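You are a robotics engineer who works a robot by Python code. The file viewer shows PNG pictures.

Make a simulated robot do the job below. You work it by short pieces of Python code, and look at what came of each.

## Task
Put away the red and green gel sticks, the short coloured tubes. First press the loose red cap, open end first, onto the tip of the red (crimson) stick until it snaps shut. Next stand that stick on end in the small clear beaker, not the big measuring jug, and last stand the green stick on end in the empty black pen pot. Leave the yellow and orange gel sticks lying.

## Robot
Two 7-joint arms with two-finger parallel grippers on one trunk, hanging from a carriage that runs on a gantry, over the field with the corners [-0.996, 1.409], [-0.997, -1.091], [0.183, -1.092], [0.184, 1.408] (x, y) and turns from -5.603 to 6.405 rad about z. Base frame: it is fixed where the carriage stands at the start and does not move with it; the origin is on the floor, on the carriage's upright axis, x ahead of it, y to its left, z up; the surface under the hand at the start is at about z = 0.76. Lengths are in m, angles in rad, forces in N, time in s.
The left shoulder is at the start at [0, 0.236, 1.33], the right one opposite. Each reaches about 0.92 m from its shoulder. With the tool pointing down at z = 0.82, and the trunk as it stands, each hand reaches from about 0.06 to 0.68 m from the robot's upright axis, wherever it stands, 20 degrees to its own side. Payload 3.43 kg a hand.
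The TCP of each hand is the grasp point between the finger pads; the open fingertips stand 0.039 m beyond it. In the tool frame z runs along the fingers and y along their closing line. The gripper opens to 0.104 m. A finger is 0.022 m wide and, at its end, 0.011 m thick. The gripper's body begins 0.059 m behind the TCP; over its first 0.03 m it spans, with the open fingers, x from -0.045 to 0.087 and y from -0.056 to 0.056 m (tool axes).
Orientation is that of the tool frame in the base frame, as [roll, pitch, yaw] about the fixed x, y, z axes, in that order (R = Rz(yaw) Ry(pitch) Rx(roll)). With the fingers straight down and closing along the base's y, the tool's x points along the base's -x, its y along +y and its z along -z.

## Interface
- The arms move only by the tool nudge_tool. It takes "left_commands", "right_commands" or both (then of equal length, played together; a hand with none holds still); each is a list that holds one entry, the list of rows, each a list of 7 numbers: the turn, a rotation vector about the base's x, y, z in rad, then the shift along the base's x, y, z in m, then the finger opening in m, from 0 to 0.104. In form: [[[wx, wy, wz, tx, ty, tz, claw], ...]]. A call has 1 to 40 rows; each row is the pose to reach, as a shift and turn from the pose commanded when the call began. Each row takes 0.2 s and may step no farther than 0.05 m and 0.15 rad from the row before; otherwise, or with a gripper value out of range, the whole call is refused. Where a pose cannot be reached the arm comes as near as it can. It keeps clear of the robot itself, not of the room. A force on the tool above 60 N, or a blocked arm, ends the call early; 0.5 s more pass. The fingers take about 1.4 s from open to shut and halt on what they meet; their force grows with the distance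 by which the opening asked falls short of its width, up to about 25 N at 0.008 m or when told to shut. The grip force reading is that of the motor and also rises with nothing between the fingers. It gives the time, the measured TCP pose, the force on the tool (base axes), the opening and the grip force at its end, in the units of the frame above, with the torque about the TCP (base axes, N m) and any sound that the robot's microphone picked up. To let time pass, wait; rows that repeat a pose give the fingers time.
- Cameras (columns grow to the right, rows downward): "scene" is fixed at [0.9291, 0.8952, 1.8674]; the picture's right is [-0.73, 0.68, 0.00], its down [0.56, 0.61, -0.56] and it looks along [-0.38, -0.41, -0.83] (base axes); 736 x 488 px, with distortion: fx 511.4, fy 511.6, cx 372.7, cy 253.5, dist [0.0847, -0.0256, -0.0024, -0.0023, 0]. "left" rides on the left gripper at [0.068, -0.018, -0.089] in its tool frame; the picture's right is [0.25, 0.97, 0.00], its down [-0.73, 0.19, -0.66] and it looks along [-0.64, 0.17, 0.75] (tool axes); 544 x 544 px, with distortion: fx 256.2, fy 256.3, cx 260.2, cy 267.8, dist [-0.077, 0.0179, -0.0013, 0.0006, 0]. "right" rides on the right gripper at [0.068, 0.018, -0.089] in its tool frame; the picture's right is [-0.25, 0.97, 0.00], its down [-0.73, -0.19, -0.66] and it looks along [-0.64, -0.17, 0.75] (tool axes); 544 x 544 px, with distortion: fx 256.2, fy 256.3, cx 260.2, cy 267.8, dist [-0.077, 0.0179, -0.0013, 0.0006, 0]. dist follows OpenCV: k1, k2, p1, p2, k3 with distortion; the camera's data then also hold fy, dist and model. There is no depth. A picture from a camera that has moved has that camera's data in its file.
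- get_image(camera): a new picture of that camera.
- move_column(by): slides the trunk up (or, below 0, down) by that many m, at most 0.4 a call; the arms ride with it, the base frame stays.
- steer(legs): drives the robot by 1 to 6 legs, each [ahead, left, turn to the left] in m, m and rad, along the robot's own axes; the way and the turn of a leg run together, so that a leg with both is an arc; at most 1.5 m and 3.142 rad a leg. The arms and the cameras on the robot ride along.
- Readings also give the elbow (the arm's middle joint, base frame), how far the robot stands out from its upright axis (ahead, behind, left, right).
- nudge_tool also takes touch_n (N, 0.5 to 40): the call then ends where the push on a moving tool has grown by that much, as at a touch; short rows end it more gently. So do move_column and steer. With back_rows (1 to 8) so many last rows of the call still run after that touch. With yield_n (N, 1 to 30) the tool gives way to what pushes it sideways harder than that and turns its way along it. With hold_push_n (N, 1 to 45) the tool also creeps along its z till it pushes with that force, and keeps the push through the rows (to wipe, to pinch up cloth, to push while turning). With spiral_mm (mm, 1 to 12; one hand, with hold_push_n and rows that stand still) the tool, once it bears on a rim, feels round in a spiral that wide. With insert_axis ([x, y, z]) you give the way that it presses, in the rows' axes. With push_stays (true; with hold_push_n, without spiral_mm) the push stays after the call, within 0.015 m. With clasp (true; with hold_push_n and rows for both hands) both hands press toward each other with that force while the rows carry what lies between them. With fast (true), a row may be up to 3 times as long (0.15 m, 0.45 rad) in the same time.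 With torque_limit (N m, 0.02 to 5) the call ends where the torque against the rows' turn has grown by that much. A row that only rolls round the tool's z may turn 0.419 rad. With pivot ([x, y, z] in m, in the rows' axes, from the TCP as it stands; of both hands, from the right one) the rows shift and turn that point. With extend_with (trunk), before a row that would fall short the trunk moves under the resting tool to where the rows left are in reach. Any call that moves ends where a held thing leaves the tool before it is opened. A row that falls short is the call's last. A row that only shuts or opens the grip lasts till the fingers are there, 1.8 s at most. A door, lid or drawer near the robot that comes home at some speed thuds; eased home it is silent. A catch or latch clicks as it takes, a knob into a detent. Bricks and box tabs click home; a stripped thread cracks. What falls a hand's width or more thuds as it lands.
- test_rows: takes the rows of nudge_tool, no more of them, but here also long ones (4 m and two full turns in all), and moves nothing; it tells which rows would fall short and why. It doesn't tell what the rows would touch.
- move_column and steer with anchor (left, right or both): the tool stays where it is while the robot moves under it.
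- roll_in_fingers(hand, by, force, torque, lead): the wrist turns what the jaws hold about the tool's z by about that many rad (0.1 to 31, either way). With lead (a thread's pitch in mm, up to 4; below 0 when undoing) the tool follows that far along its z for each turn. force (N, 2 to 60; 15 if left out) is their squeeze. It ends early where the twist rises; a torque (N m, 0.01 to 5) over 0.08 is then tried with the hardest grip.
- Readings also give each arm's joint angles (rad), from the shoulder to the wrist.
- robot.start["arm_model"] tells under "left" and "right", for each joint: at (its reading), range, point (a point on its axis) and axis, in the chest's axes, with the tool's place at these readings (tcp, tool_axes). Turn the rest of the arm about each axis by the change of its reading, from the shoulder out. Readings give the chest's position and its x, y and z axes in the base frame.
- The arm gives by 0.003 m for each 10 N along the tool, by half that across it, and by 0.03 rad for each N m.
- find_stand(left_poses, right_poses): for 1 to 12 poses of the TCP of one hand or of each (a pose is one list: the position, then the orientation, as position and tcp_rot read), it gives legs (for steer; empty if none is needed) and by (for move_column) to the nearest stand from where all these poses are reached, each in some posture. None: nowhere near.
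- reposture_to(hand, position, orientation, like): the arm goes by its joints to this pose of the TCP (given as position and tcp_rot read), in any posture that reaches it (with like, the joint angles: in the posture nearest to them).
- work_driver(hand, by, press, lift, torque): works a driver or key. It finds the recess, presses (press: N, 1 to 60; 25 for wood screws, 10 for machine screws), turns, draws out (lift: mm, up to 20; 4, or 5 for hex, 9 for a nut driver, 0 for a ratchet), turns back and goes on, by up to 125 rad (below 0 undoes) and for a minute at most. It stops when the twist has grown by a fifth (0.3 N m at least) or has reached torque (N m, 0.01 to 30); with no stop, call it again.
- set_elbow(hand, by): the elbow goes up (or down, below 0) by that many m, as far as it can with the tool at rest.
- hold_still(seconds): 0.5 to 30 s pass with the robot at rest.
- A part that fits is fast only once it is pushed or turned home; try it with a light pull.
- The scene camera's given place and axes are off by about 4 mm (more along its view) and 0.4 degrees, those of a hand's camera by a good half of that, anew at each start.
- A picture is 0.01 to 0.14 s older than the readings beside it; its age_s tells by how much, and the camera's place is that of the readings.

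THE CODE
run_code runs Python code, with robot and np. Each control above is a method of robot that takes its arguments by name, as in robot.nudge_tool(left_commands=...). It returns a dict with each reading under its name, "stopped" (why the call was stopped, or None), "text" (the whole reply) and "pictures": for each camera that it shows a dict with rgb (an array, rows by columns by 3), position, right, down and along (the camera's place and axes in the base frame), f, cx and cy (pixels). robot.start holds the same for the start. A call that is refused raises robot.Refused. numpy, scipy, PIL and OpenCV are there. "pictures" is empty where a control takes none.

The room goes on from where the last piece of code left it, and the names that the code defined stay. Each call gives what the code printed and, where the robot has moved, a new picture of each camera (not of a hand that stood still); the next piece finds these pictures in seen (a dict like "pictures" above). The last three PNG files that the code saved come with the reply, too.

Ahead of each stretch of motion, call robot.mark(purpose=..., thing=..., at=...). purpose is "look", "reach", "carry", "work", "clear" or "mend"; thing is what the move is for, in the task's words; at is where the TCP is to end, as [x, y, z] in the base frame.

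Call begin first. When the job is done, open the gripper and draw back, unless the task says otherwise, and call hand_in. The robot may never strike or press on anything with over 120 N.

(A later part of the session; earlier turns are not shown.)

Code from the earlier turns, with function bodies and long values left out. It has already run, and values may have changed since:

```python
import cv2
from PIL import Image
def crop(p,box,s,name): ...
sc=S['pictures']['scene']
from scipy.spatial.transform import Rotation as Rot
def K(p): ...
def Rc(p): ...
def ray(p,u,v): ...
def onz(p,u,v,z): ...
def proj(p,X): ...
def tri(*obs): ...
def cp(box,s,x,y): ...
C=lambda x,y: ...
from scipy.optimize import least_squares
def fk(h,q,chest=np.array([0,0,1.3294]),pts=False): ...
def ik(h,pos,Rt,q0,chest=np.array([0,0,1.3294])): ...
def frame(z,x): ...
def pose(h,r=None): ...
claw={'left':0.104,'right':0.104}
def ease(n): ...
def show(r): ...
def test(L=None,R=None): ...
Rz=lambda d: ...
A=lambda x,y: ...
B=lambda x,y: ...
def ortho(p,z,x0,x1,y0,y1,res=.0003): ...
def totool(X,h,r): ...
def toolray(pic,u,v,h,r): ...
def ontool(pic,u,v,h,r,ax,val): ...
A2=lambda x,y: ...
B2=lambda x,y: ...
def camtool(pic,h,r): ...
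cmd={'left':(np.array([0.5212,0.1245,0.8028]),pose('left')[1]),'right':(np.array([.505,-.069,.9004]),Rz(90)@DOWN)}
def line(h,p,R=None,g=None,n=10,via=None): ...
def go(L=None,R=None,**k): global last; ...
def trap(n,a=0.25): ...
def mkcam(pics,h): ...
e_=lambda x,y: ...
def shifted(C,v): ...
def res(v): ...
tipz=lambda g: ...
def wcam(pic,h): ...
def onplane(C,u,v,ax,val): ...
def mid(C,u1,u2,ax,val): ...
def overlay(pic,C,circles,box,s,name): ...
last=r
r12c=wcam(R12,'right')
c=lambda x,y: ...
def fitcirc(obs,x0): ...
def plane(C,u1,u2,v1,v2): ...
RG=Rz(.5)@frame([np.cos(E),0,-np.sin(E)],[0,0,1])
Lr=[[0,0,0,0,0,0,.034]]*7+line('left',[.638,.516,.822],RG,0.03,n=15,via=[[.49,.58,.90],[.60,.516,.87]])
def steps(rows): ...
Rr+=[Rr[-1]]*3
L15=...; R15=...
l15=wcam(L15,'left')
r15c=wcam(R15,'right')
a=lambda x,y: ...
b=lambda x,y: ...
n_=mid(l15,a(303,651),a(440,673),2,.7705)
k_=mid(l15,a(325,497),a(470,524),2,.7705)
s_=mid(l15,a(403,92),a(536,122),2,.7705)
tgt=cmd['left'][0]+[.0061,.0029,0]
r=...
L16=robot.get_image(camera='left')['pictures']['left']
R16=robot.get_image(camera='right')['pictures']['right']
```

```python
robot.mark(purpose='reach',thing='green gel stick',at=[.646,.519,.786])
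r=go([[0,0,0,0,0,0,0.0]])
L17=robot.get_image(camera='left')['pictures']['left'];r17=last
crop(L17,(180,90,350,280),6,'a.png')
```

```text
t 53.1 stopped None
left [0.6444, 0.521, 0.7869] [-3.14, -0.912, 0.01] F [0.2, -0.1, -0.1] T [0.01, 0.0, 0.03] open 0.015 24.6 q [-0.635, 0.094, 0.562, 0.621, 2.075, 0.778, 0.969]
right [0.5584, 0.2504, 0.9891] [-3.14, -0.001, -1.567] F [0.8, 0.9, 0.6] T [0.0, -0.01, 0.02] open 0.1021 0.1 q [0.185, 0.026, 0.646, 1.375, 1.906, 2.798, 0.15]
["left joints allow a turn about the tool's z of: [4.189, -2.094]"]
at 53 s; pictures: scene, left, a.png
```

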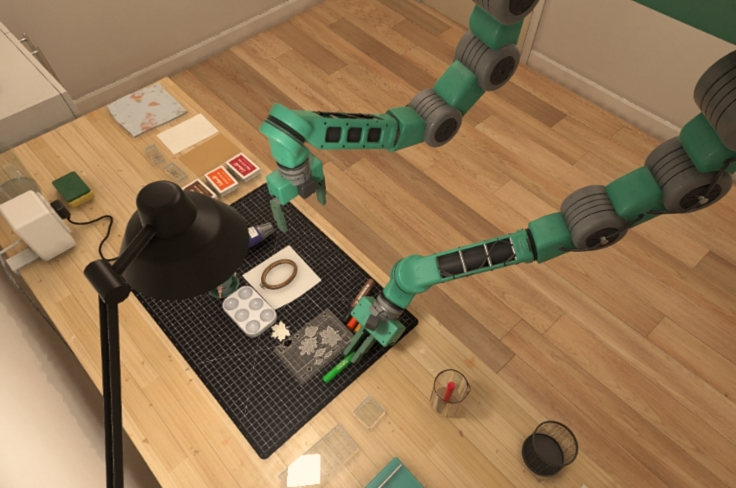

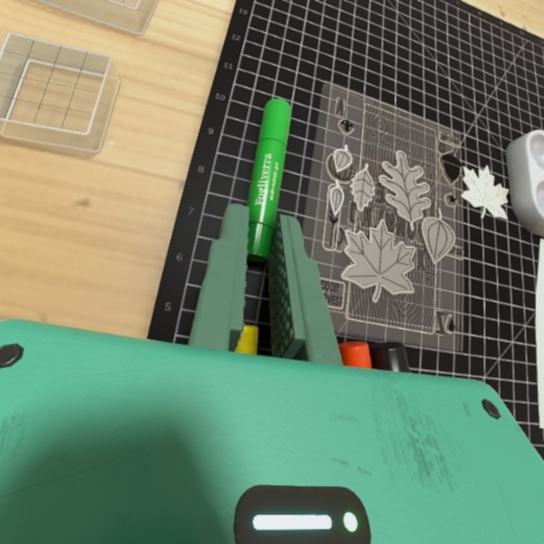

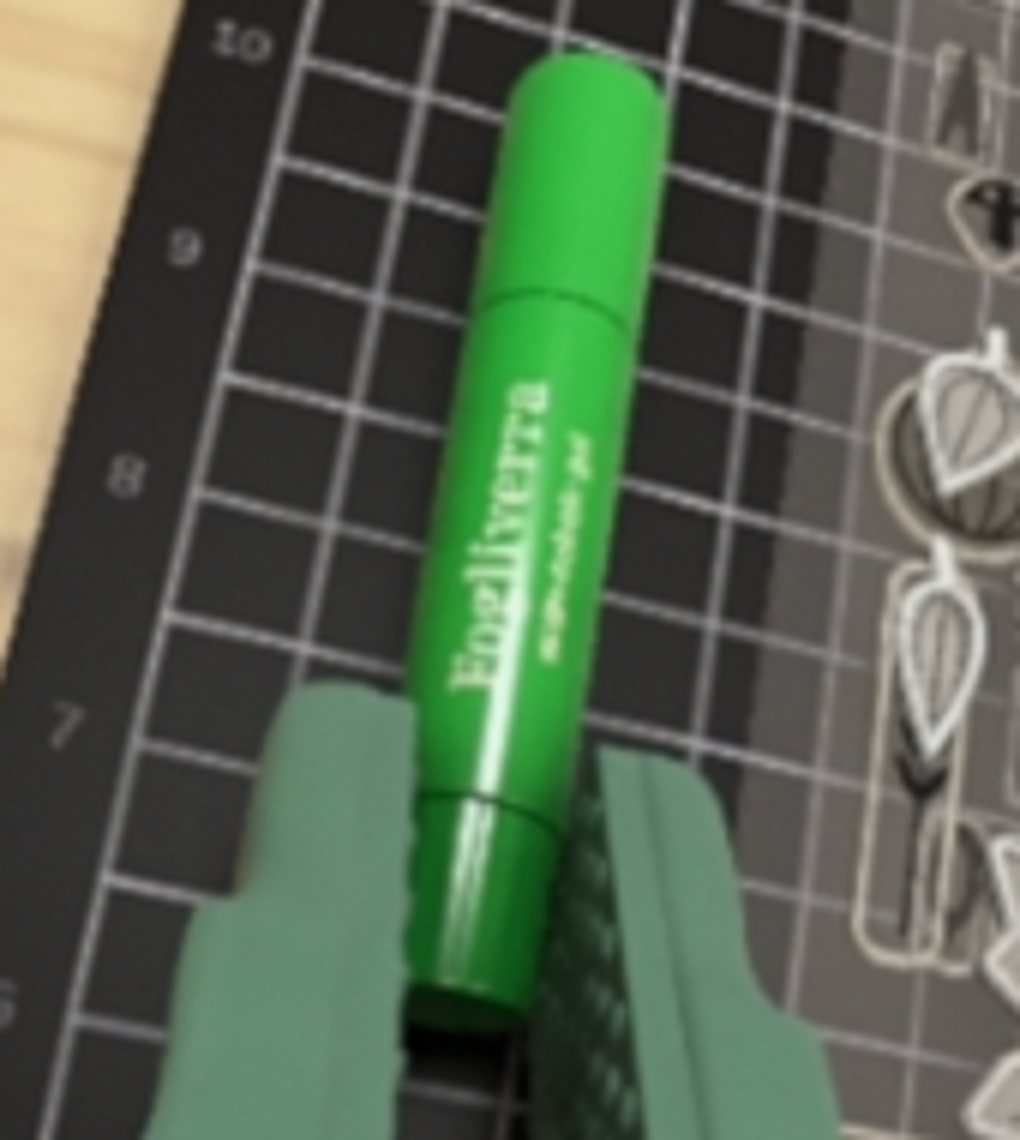

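```python
a=lambda x,y:cp((180,90),6,x,y)
l17=wcam(L17,'left');zz=l17['tp'][2]-.0155
T=lambda X:l17['tR'].T@(X-l17['tp'])
kn=mid(l17,a(385,803),a(560,833),2,zz);se=mid(l17,a(470,312),a(637,338),2,zz);fe=mid(l17,a(508,98),a(673,125),2,zz)
print(kn,se,fe);gfoot=T(fe[0]);gax=T(fe[0])-T(kn[0]);gax/=np.linalg.norm(gax);gtop=gfoot-gax*.094;print(gfoot,gax,gtop)
p0,R0_=cmd['left']
def plan(az,n=26):
    h=np.array([np.cos(np.radians(az)),np.sin(np.radians(az)),0])
    RP=frame([0,0,-1],h)@frame(gax,[0,0,1]).T
    foot=np.array([.5095,.932,.874])+.012*h;pP=foot-RP@gfoot
    w=Rot.from_matrix(RP@R0_.T).as_rotvec();so=np.r_[np.zeros(3),trap(n-3,.25)];sp=trap(n,.25);rows=[]
    for i in range(n):
        P=[p0,p0+[0,0,.2],np.array([.6,.6,1.02]),np.array([.53,.86,1.0]),pP]
        while len(P)>1: P=[a+(b-a)*sp[i] for a,b in zip(P,P[1:])]
        rows.append([float(v) for v in [*(w*so[i]),*(P[0]-p0),0.0]])
    return rows,pP,RP,h
Lr,pP,RP,h=plan(-92);print(pP,steps(Lr))
for row in Lr[1::2]: print(p0+row[3:6],p0+row[3:6]+Rot.from_rotvec(row[:3]).apply(R0_@gfoot))
test(Lr+[Lr[-1][:5]+[Lr[-1][5]-.02*i,0.0] for i in range(1,7)])
```

```text
(array([0.6641, 0.5177, 0.7709]), 0.0151) (array([0.7137, 0.5184, 0.7709]), 0.0158) (array([0.7388, 0.5186, 0.7709]), 0.0163)
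[ 0.0459 -0.0003  0.0844] [ 0.613  -0.0017  0.7901] [-0.0118 -0.0001  0.0101]
[0.5098 0.9355 0.9688] (np.float64(0.03334054488000982), np.float64(0.11974503707562217))
[0.6458 0.5195 0.7987] [0.7406 0.5209 0.7833]
[0.6448 0.5214 0.8328] [0.7395 0.5232 0.8169]
[0.6406 0.5301 0.8809] [0.7342 0.5354 0.8601]
[0.6309 0.5523 0.9284] [0.7212 0.5639 0.8978]
[0.6172 0.5872 0.9614] [0.7003 0.6053 0.9167]
[0.6004 0.6338 0.9822] [0.6735 0.6554 0.9238]
[0.5816 0.6898 0.9931] [0.6425 0.7116 0.9221]
[0.5621 0.7519 0.9959] [0.6095 0.7705 0.9144]
[0.5432 0.8154 0.9925] [0.5763 0.8276 0.9032]
[0.5264 0.8744 0.9846] [0.5455 0.8776 0.8905]
[0.516  0.9124 0.9763] [0.5236 0.9058 0.8808]
[0.5111 0.9305 0.9707] [0.5124 0.9173 0.8756]
[0.5098 0.9355 0.9688] [0.5091 0.92   0.874 ]
every row is in reach
at 53 s; pictures: scene
```

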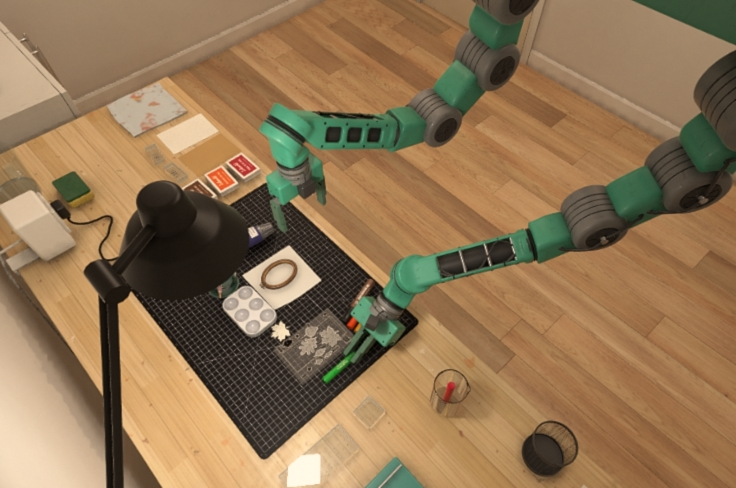

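```python
robot.mark(purpose='carry',thing='green gel stick',at=[.51,.9355,.858])
r=go(Lr)
L18=robot.get_image(camera='left')['pictures']['left'];S18=robot.get_image(camera='scene')['pictures']['scene'];r18=last
crop(L18,(180,90,350,280),6,'a.png');crop(L18,(200,0,360,160),6,'b.png');crop(S18,(500,390,620,488),9,'c.png')
```

```text
t 58.7 stopped None
left [0.5091, 0.9357, 0.9706] [3.134, 0.666, 1.53] F [-0.2, -1.1, 0.1] T [0.0, -0.01, -0.01] open 0.0144 24.6 q [0.532, -0.201, 1.288, 0.597, 2.623, 2.677, 0.038]
right [0.5585, 0.2505, 0.9891] [-3.139, -0.001, -1.567] F [0.3, -0.5, 0.7] T [0.0, -0.01, 0.02] open 0.1021 0.0 q [0.185, 0.038, 0.613, 1.395, 1.909, 2.793, 0.154]
["left joints allow a turn about the tool's z of: [3.142, -2.967]"]
at 59 s; pictures: scene, left, a.png, b.png, c.png
```

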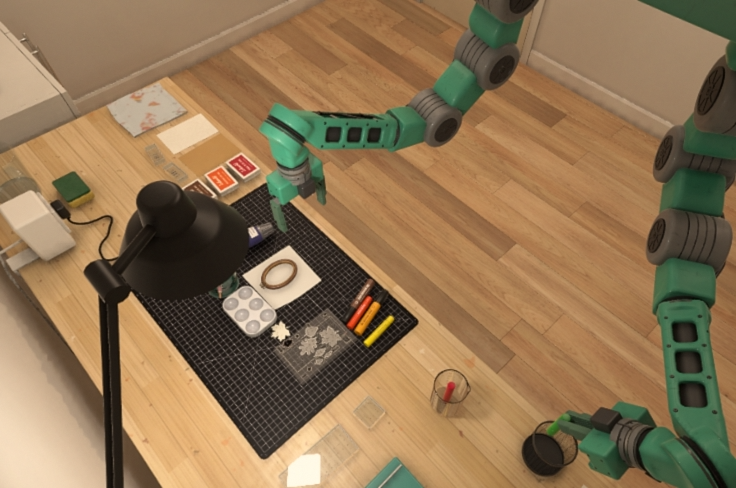

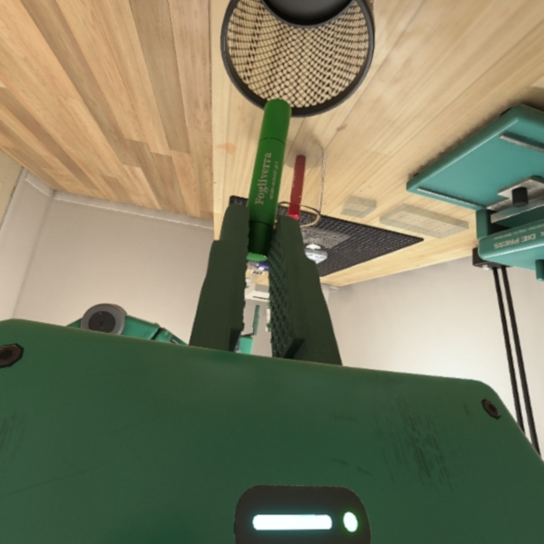

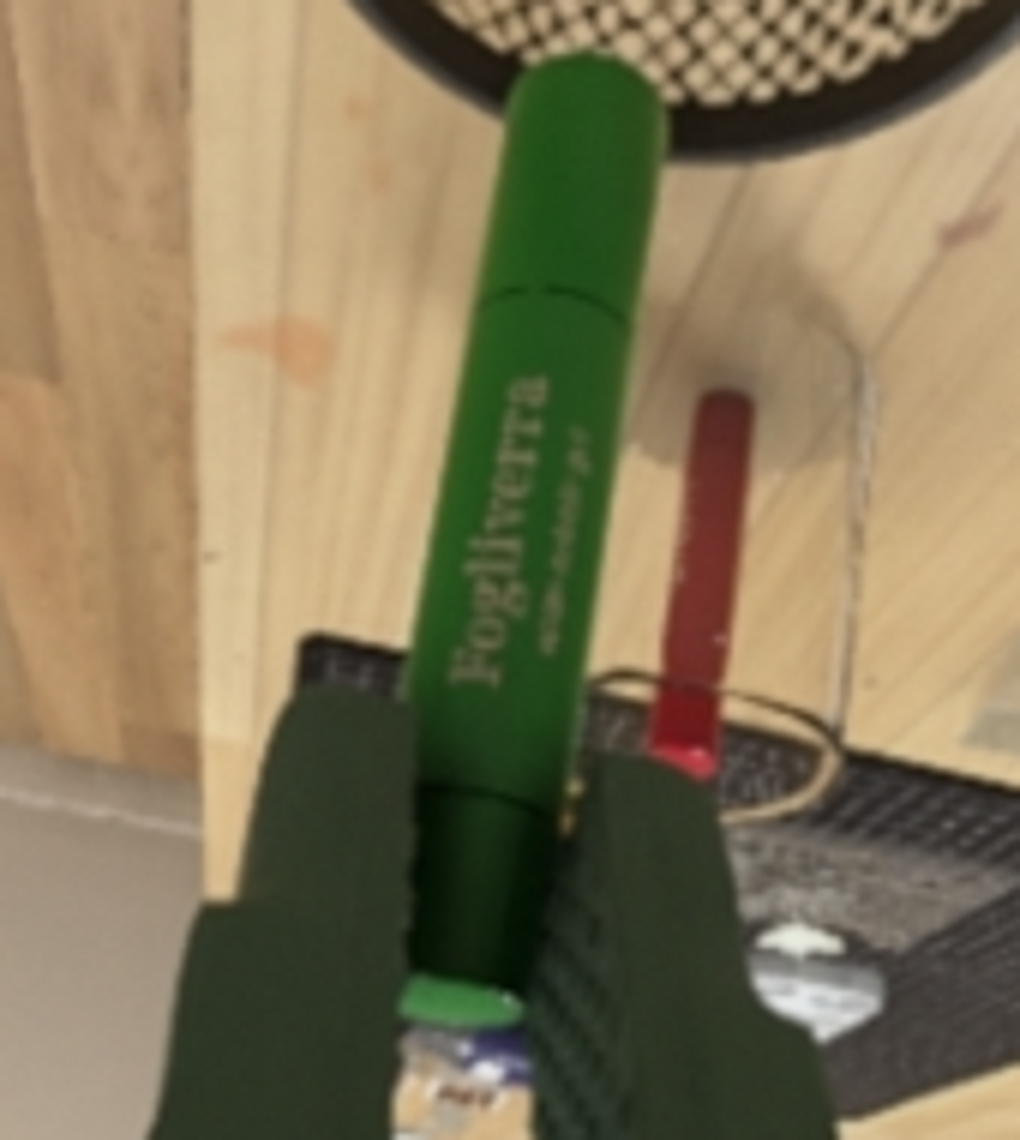

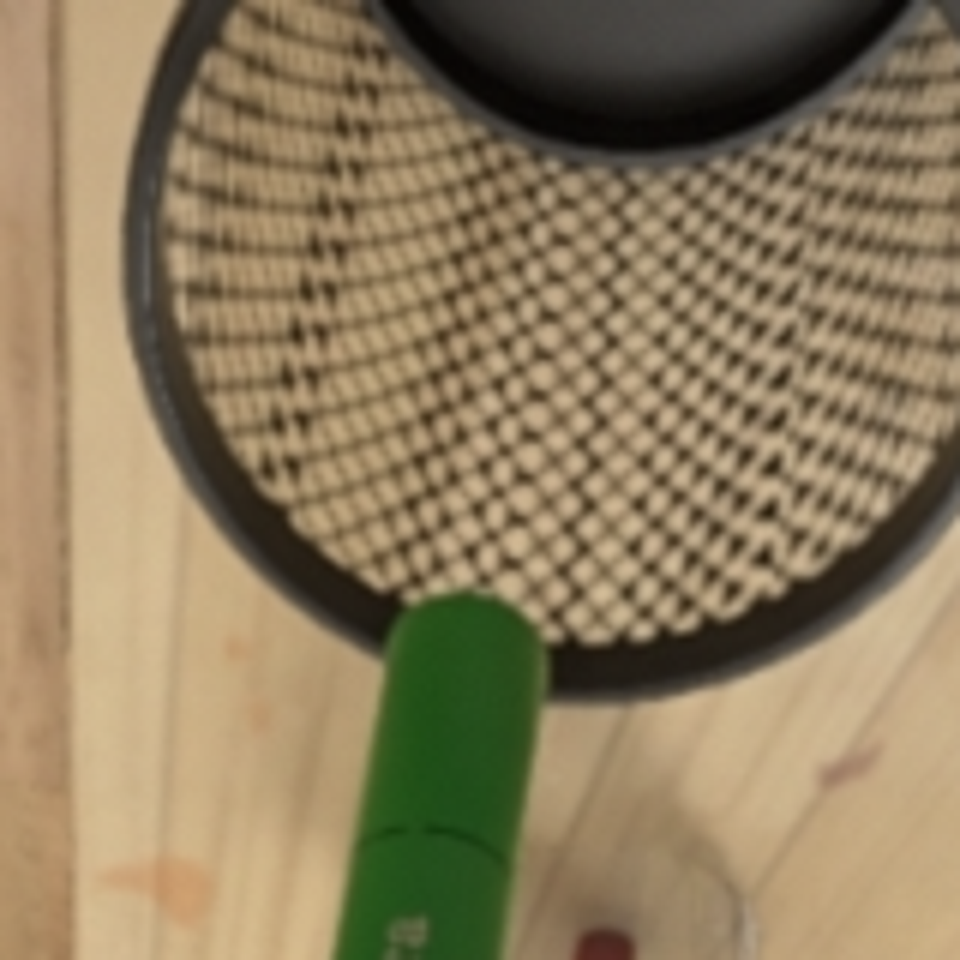

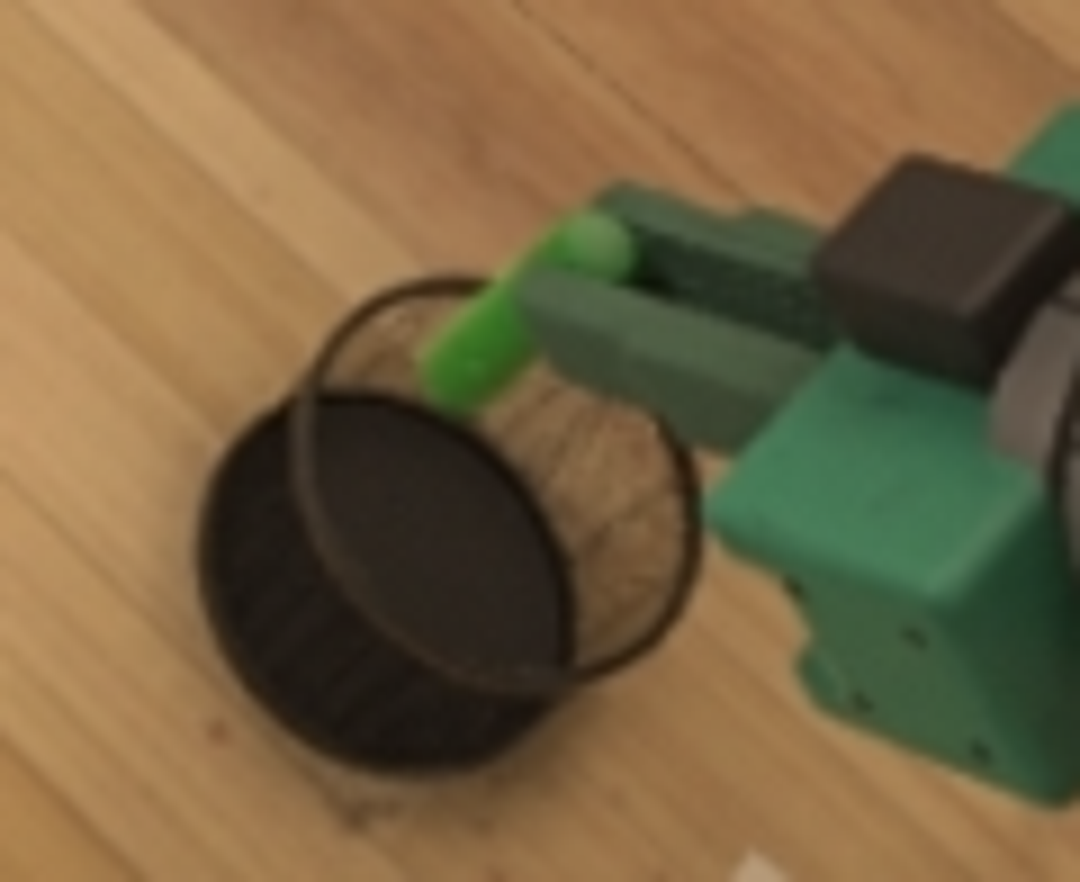

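```python
l18=wcam(L18,'left');b=lambda x,y:cp((200,0),6,x,y);c=lambda x,y:cp((295,220),9,x,y)
o18=(l18,[b(200,15),b(140,230),b(165,410),b(260,560),b(370,645),b(600,695),b(800,645),b(950,515),(372,40),(368,12)])
print(fitcirc([o18,(r12c,[c(500,478),c(350,510),c(250,570),c(650,510),c(718,630),c(660,745),c(520,830),c(380,855)])],[.51,.93,.857,.04]))
for z in (.855,.858,.861):
    P=np.array([onz(l18,*q,z)[:2] for q in o18[1]]);f=least_squares(lambda v:np.linalg.norm(P-v[:2],axis=1)-v[2],[.51,.93,.04]);print(z,f.x,abs(f.fun).max())
print('tcp',l18['tp'],cmd['left'][0],'foot',l18['tp']+l18['tR']@gfoot,'axis',l18['tR']@gax)
# finger outline under the rim at the set-down height
for nm,X in (('low tip',[-.011,.0225,.0245]),('up tip',[.011,.0225,.0245]),('step',[.011,.028,0.0]),('back',[.011,.028,-.012]),('low step',[-.011,.028,0.0])):
    print(nm,l18['tR']@np.array(X))
```

```text
(array([0.5117, 0.934 , 0.8567, 0.04  ]), np.float64(1.8747444578347463))
0.855 [0.512  0.9326 0.0405] 0.0003113892610638047
0.858 [0.5117 0.9349 0.0397] 0.00030483785709355116
0.861 [0.5114 0.9372 0.0388] 0.0002982865203098803
tcp [0.5094 0.9337 0.9705] [0.5098 0.9355 0.9688] foot [0.5089 0.9178 0.8758] axis [ 0.0017 -0.0045 -1.    ]
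low tip [ 0.0217 -0.0246 -0.0124]
up tip [ 0.0223 -0.0073 -0.026 ]
step [ 0.0283  0.0076 -0.0067]
back [0.0286 0.015  0.0028]
low step [ 0.0276 -0.0097  0.0069]
at 59 s; pictures: none, as the robot has not moved
```

```python
tgt=cmd['left'][0]+[.0024,.002,0];tgt[2]=.869
robot.mark(purpose='carry',thing='green gel stick',at=[float(tgt[0]),float(tgt[1]),.857])
r=go(line('left',tgt,None,0.0,n=8,via=[[tgt[0],tgt[1],.925]]))
if not r['stopped']: r=go([[0,0,0,0,0,-.002*i,0.0] for i in range(1,10)],touch_n=2.2)
L19=robot.get_image(camera='left')['pictures']['left'];S19=robot.get_image(camera='scene')['pictures']['scene']
crop(L19,(140,50,400,310),4,'a.png');crop(S19,(500,390,620,488),9,'c.png')
```

```text
t 60.7 stopped None
left [0.5109, 0.9372, 0.869] [3.135, 0.665, 1.528] F [-0.7, -0.6, -0.6] T [0.04, 0.0, 0.02] open 0.0144 25.2 q [0.532, -0.089, 1.007, 0.581, 2.841, 2.346, 0.183]
right [0.5584, 0.2504, 0.9891] [-3.14, -0.001, -1.567] F [-0.1, -0.3, 0.5] T [0.0, 0.0, -0.02] open 0.1021 0.1 q [0.185, 0.044, 0.602, 1.401, 1.901, 2.801, 0.147]
["left joints allow a turn about the tool's z of: [3.142, -2.793]"]
t 62.6 stopped stopped in row 7 (left hand): the force on the tool changed by as much as was asked; the commanded pose now lies on the row's line, as far along as the tool got
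left [0.5116, 0.9395, 0.8591] [3.135, 0.665, 1.528] F [0.4, 0.1, 0.8] T [-0.01, 0.04, 0.0] open 0.0144 25.4 q [0.534, -0.068, 0.974, 0.571, 2.859, 2.314, 0.192]
right [0.5584, 0.2505, 0.9891] [-3.14, -0.001, -1.567] F [0.4, 0.8, -0.4] T [0.01, -0.01, 0.02] open 0.1021 0.0 q [0.185, 0.044, 0.602, 1.401, 1.901, 2.801, 0.147]
["left joints allow a turn about the tool's z of: [3.142, -2.793]", "stopped in row 7 (left hand): the force on the tool changed by as much as was asked; the commanded pose now lies on the row's line, as far along as the tool got"]
at 63 s; pictures: scene, left, a.png, c.png
```

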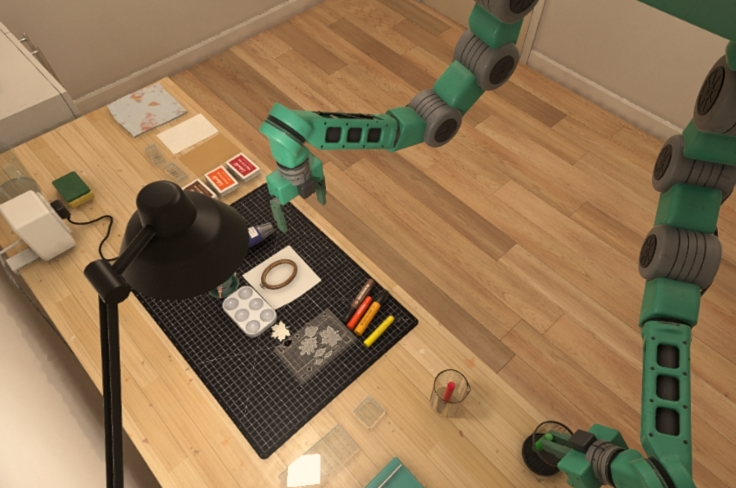

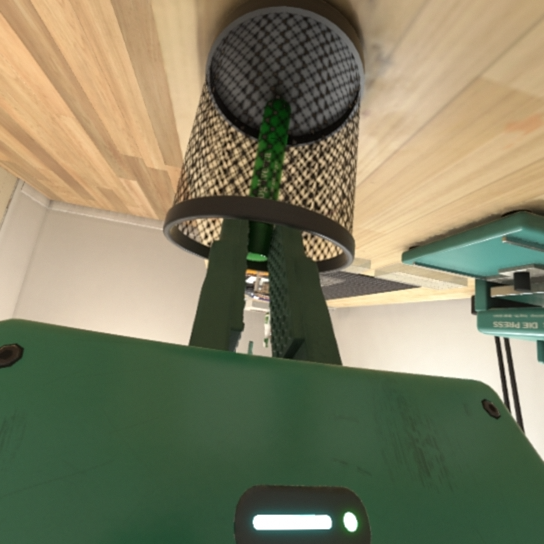

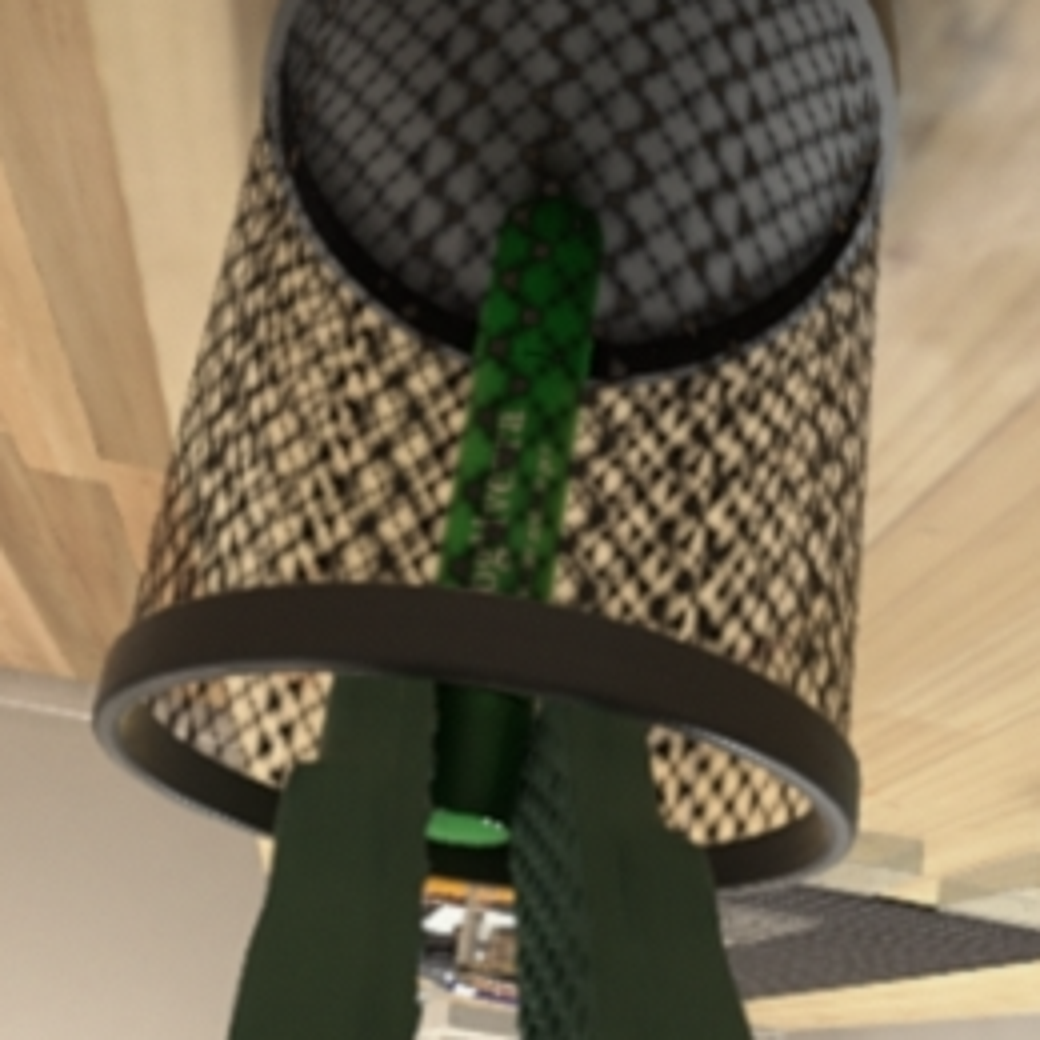

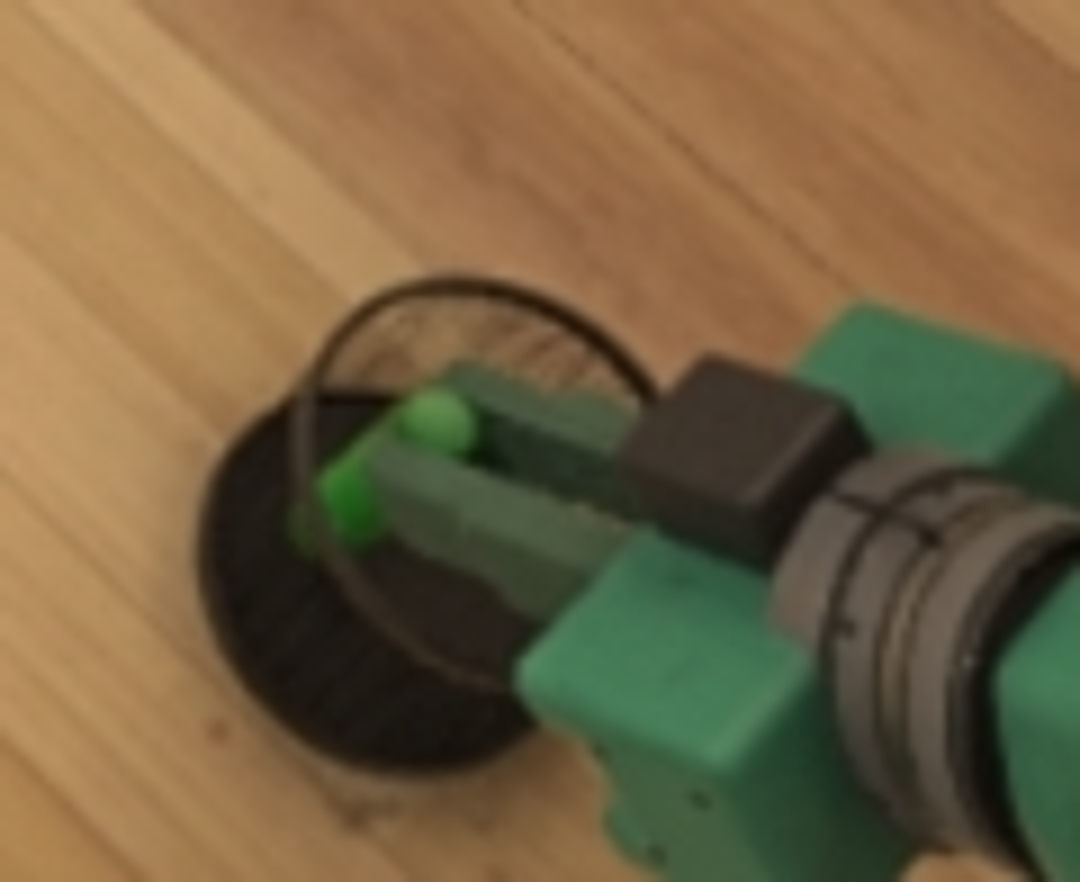

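```python
p0=cmd['left'][0];tgt=p0+[0,0,.12]
robot.mark(purpose='clear',thing='green gel stick',at=tgt.tolist())
claw['left']=0.022
rows=line('left',tgt,None,0.022,n=11)
for row in rows: row[6]=float(np.interp(row[5],[.06,.12],[.022,.08]))
rows=[[0,0,0,0,0,0,0.022]]+rows
if 'every row' in test(rows): r=go(rows)
S20=robot.get_image(camera='scene')['pictures']['scene']
crop(S20,(410,350,610,488),6,'a.png')
d=np.abs(cv2.GaussianBlur(S20['rgb'],(3,3),0).astype(int)-cv2.GaussianBlur(sc['rgb'],(3,3),0)).max(2)
Image.fromarray(np.clip(d*3,0,255).astype(np.uint8)).resize((1472,976)).save('b.png')
```

```text
every row is in reach
t 65.9 stopped None
left [0.5115, 0.9392, 0.98] [3.14, 0.668, 1.535] F [-0.1, -0.3, 0.0] T [0.03, -0.04, 0.0] open 0.08 0.2 q [0.532, -0.178, 1.3, 0.576, 2.599, 2.712, 0.019]
right [0.5584, 0.2504, 0.9891] [-3.14, -0.001, -1.567] F [0.0, 0.3, -0.5] T [0.01, -0.02, 0.0] open 0.1021 0.0 q [0.185, 0.044, 0.602, 1.401, 1.901, 2.801, 0.147]
["left joints allow a turn about the tool's z of: [3.142, -2.967]"]
at 66 s; pictures: scene, left, a.png, b.png
```

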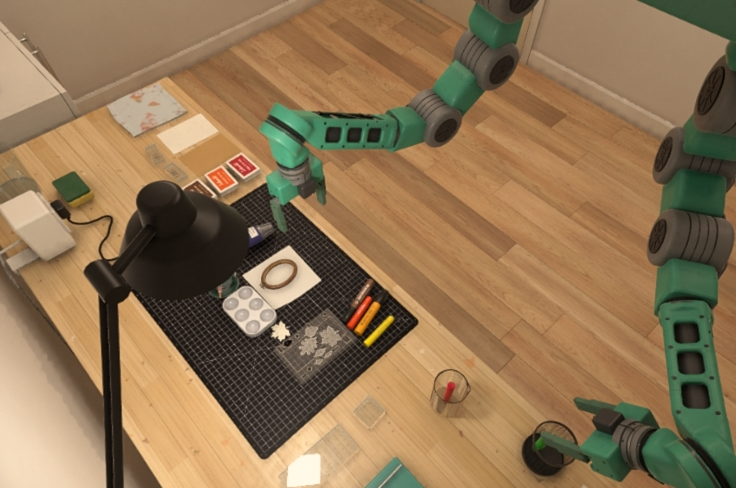

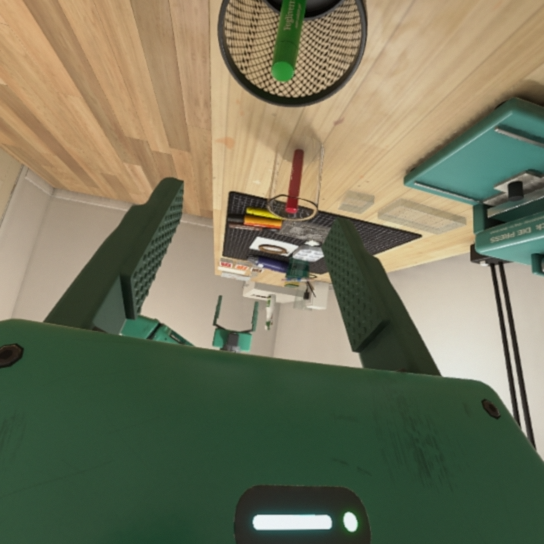

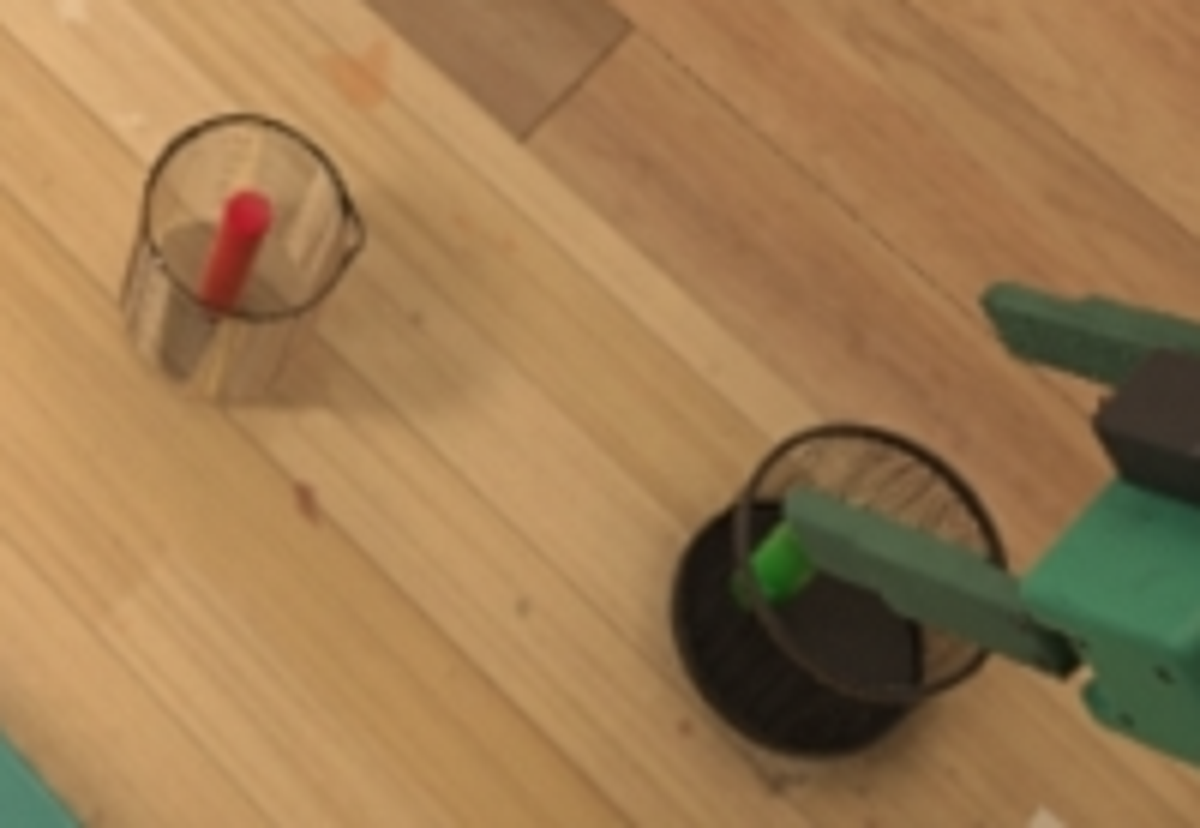

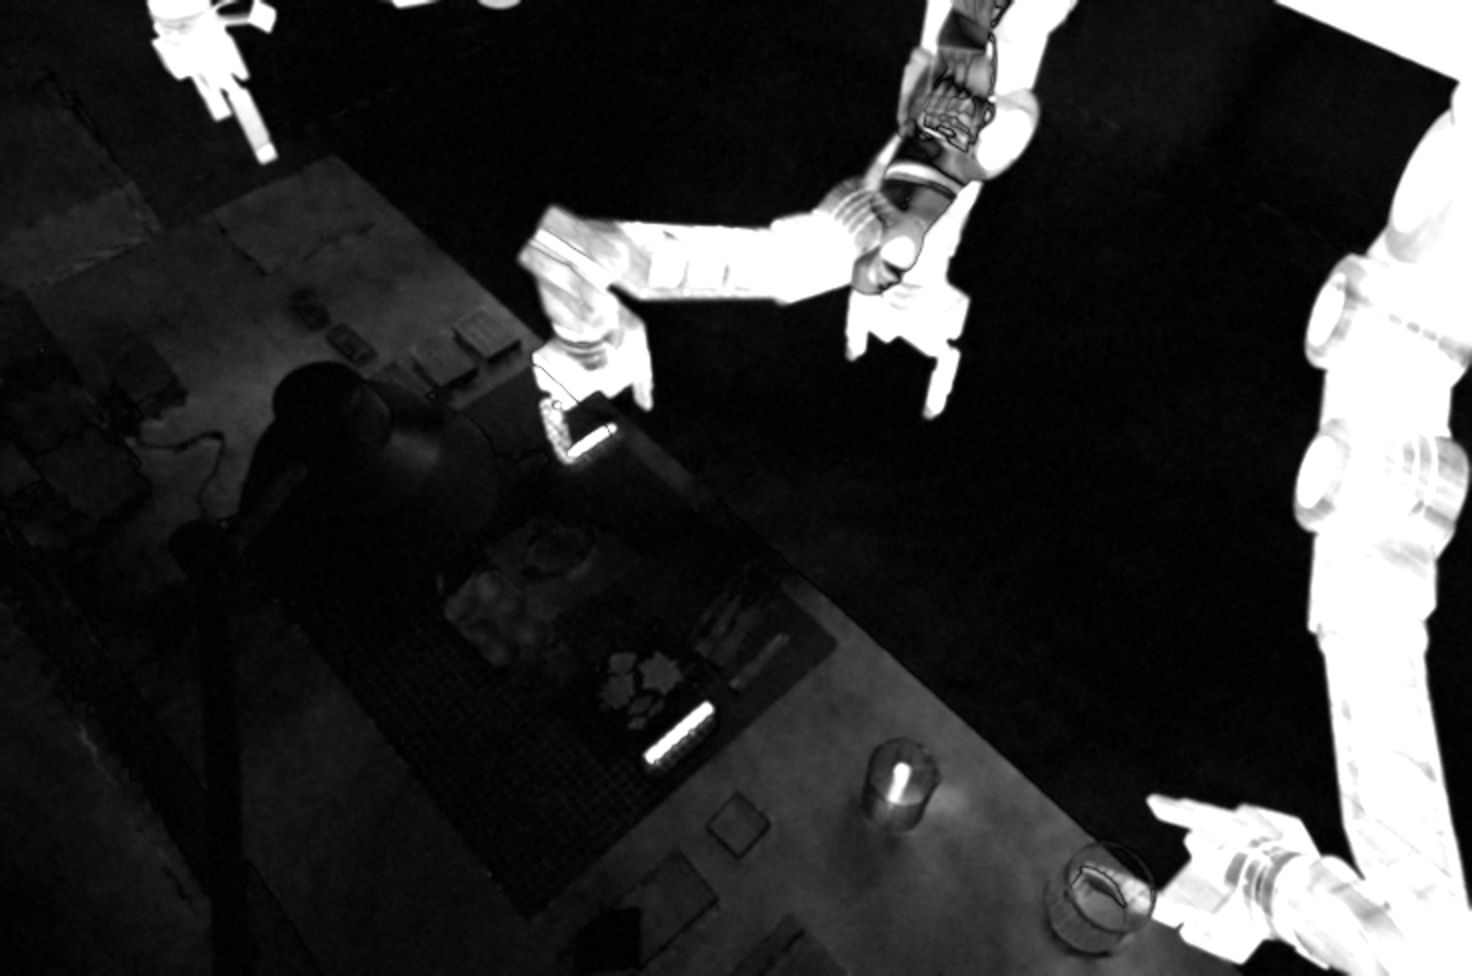

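Request:
hand_in()

```text
Handed in.
```

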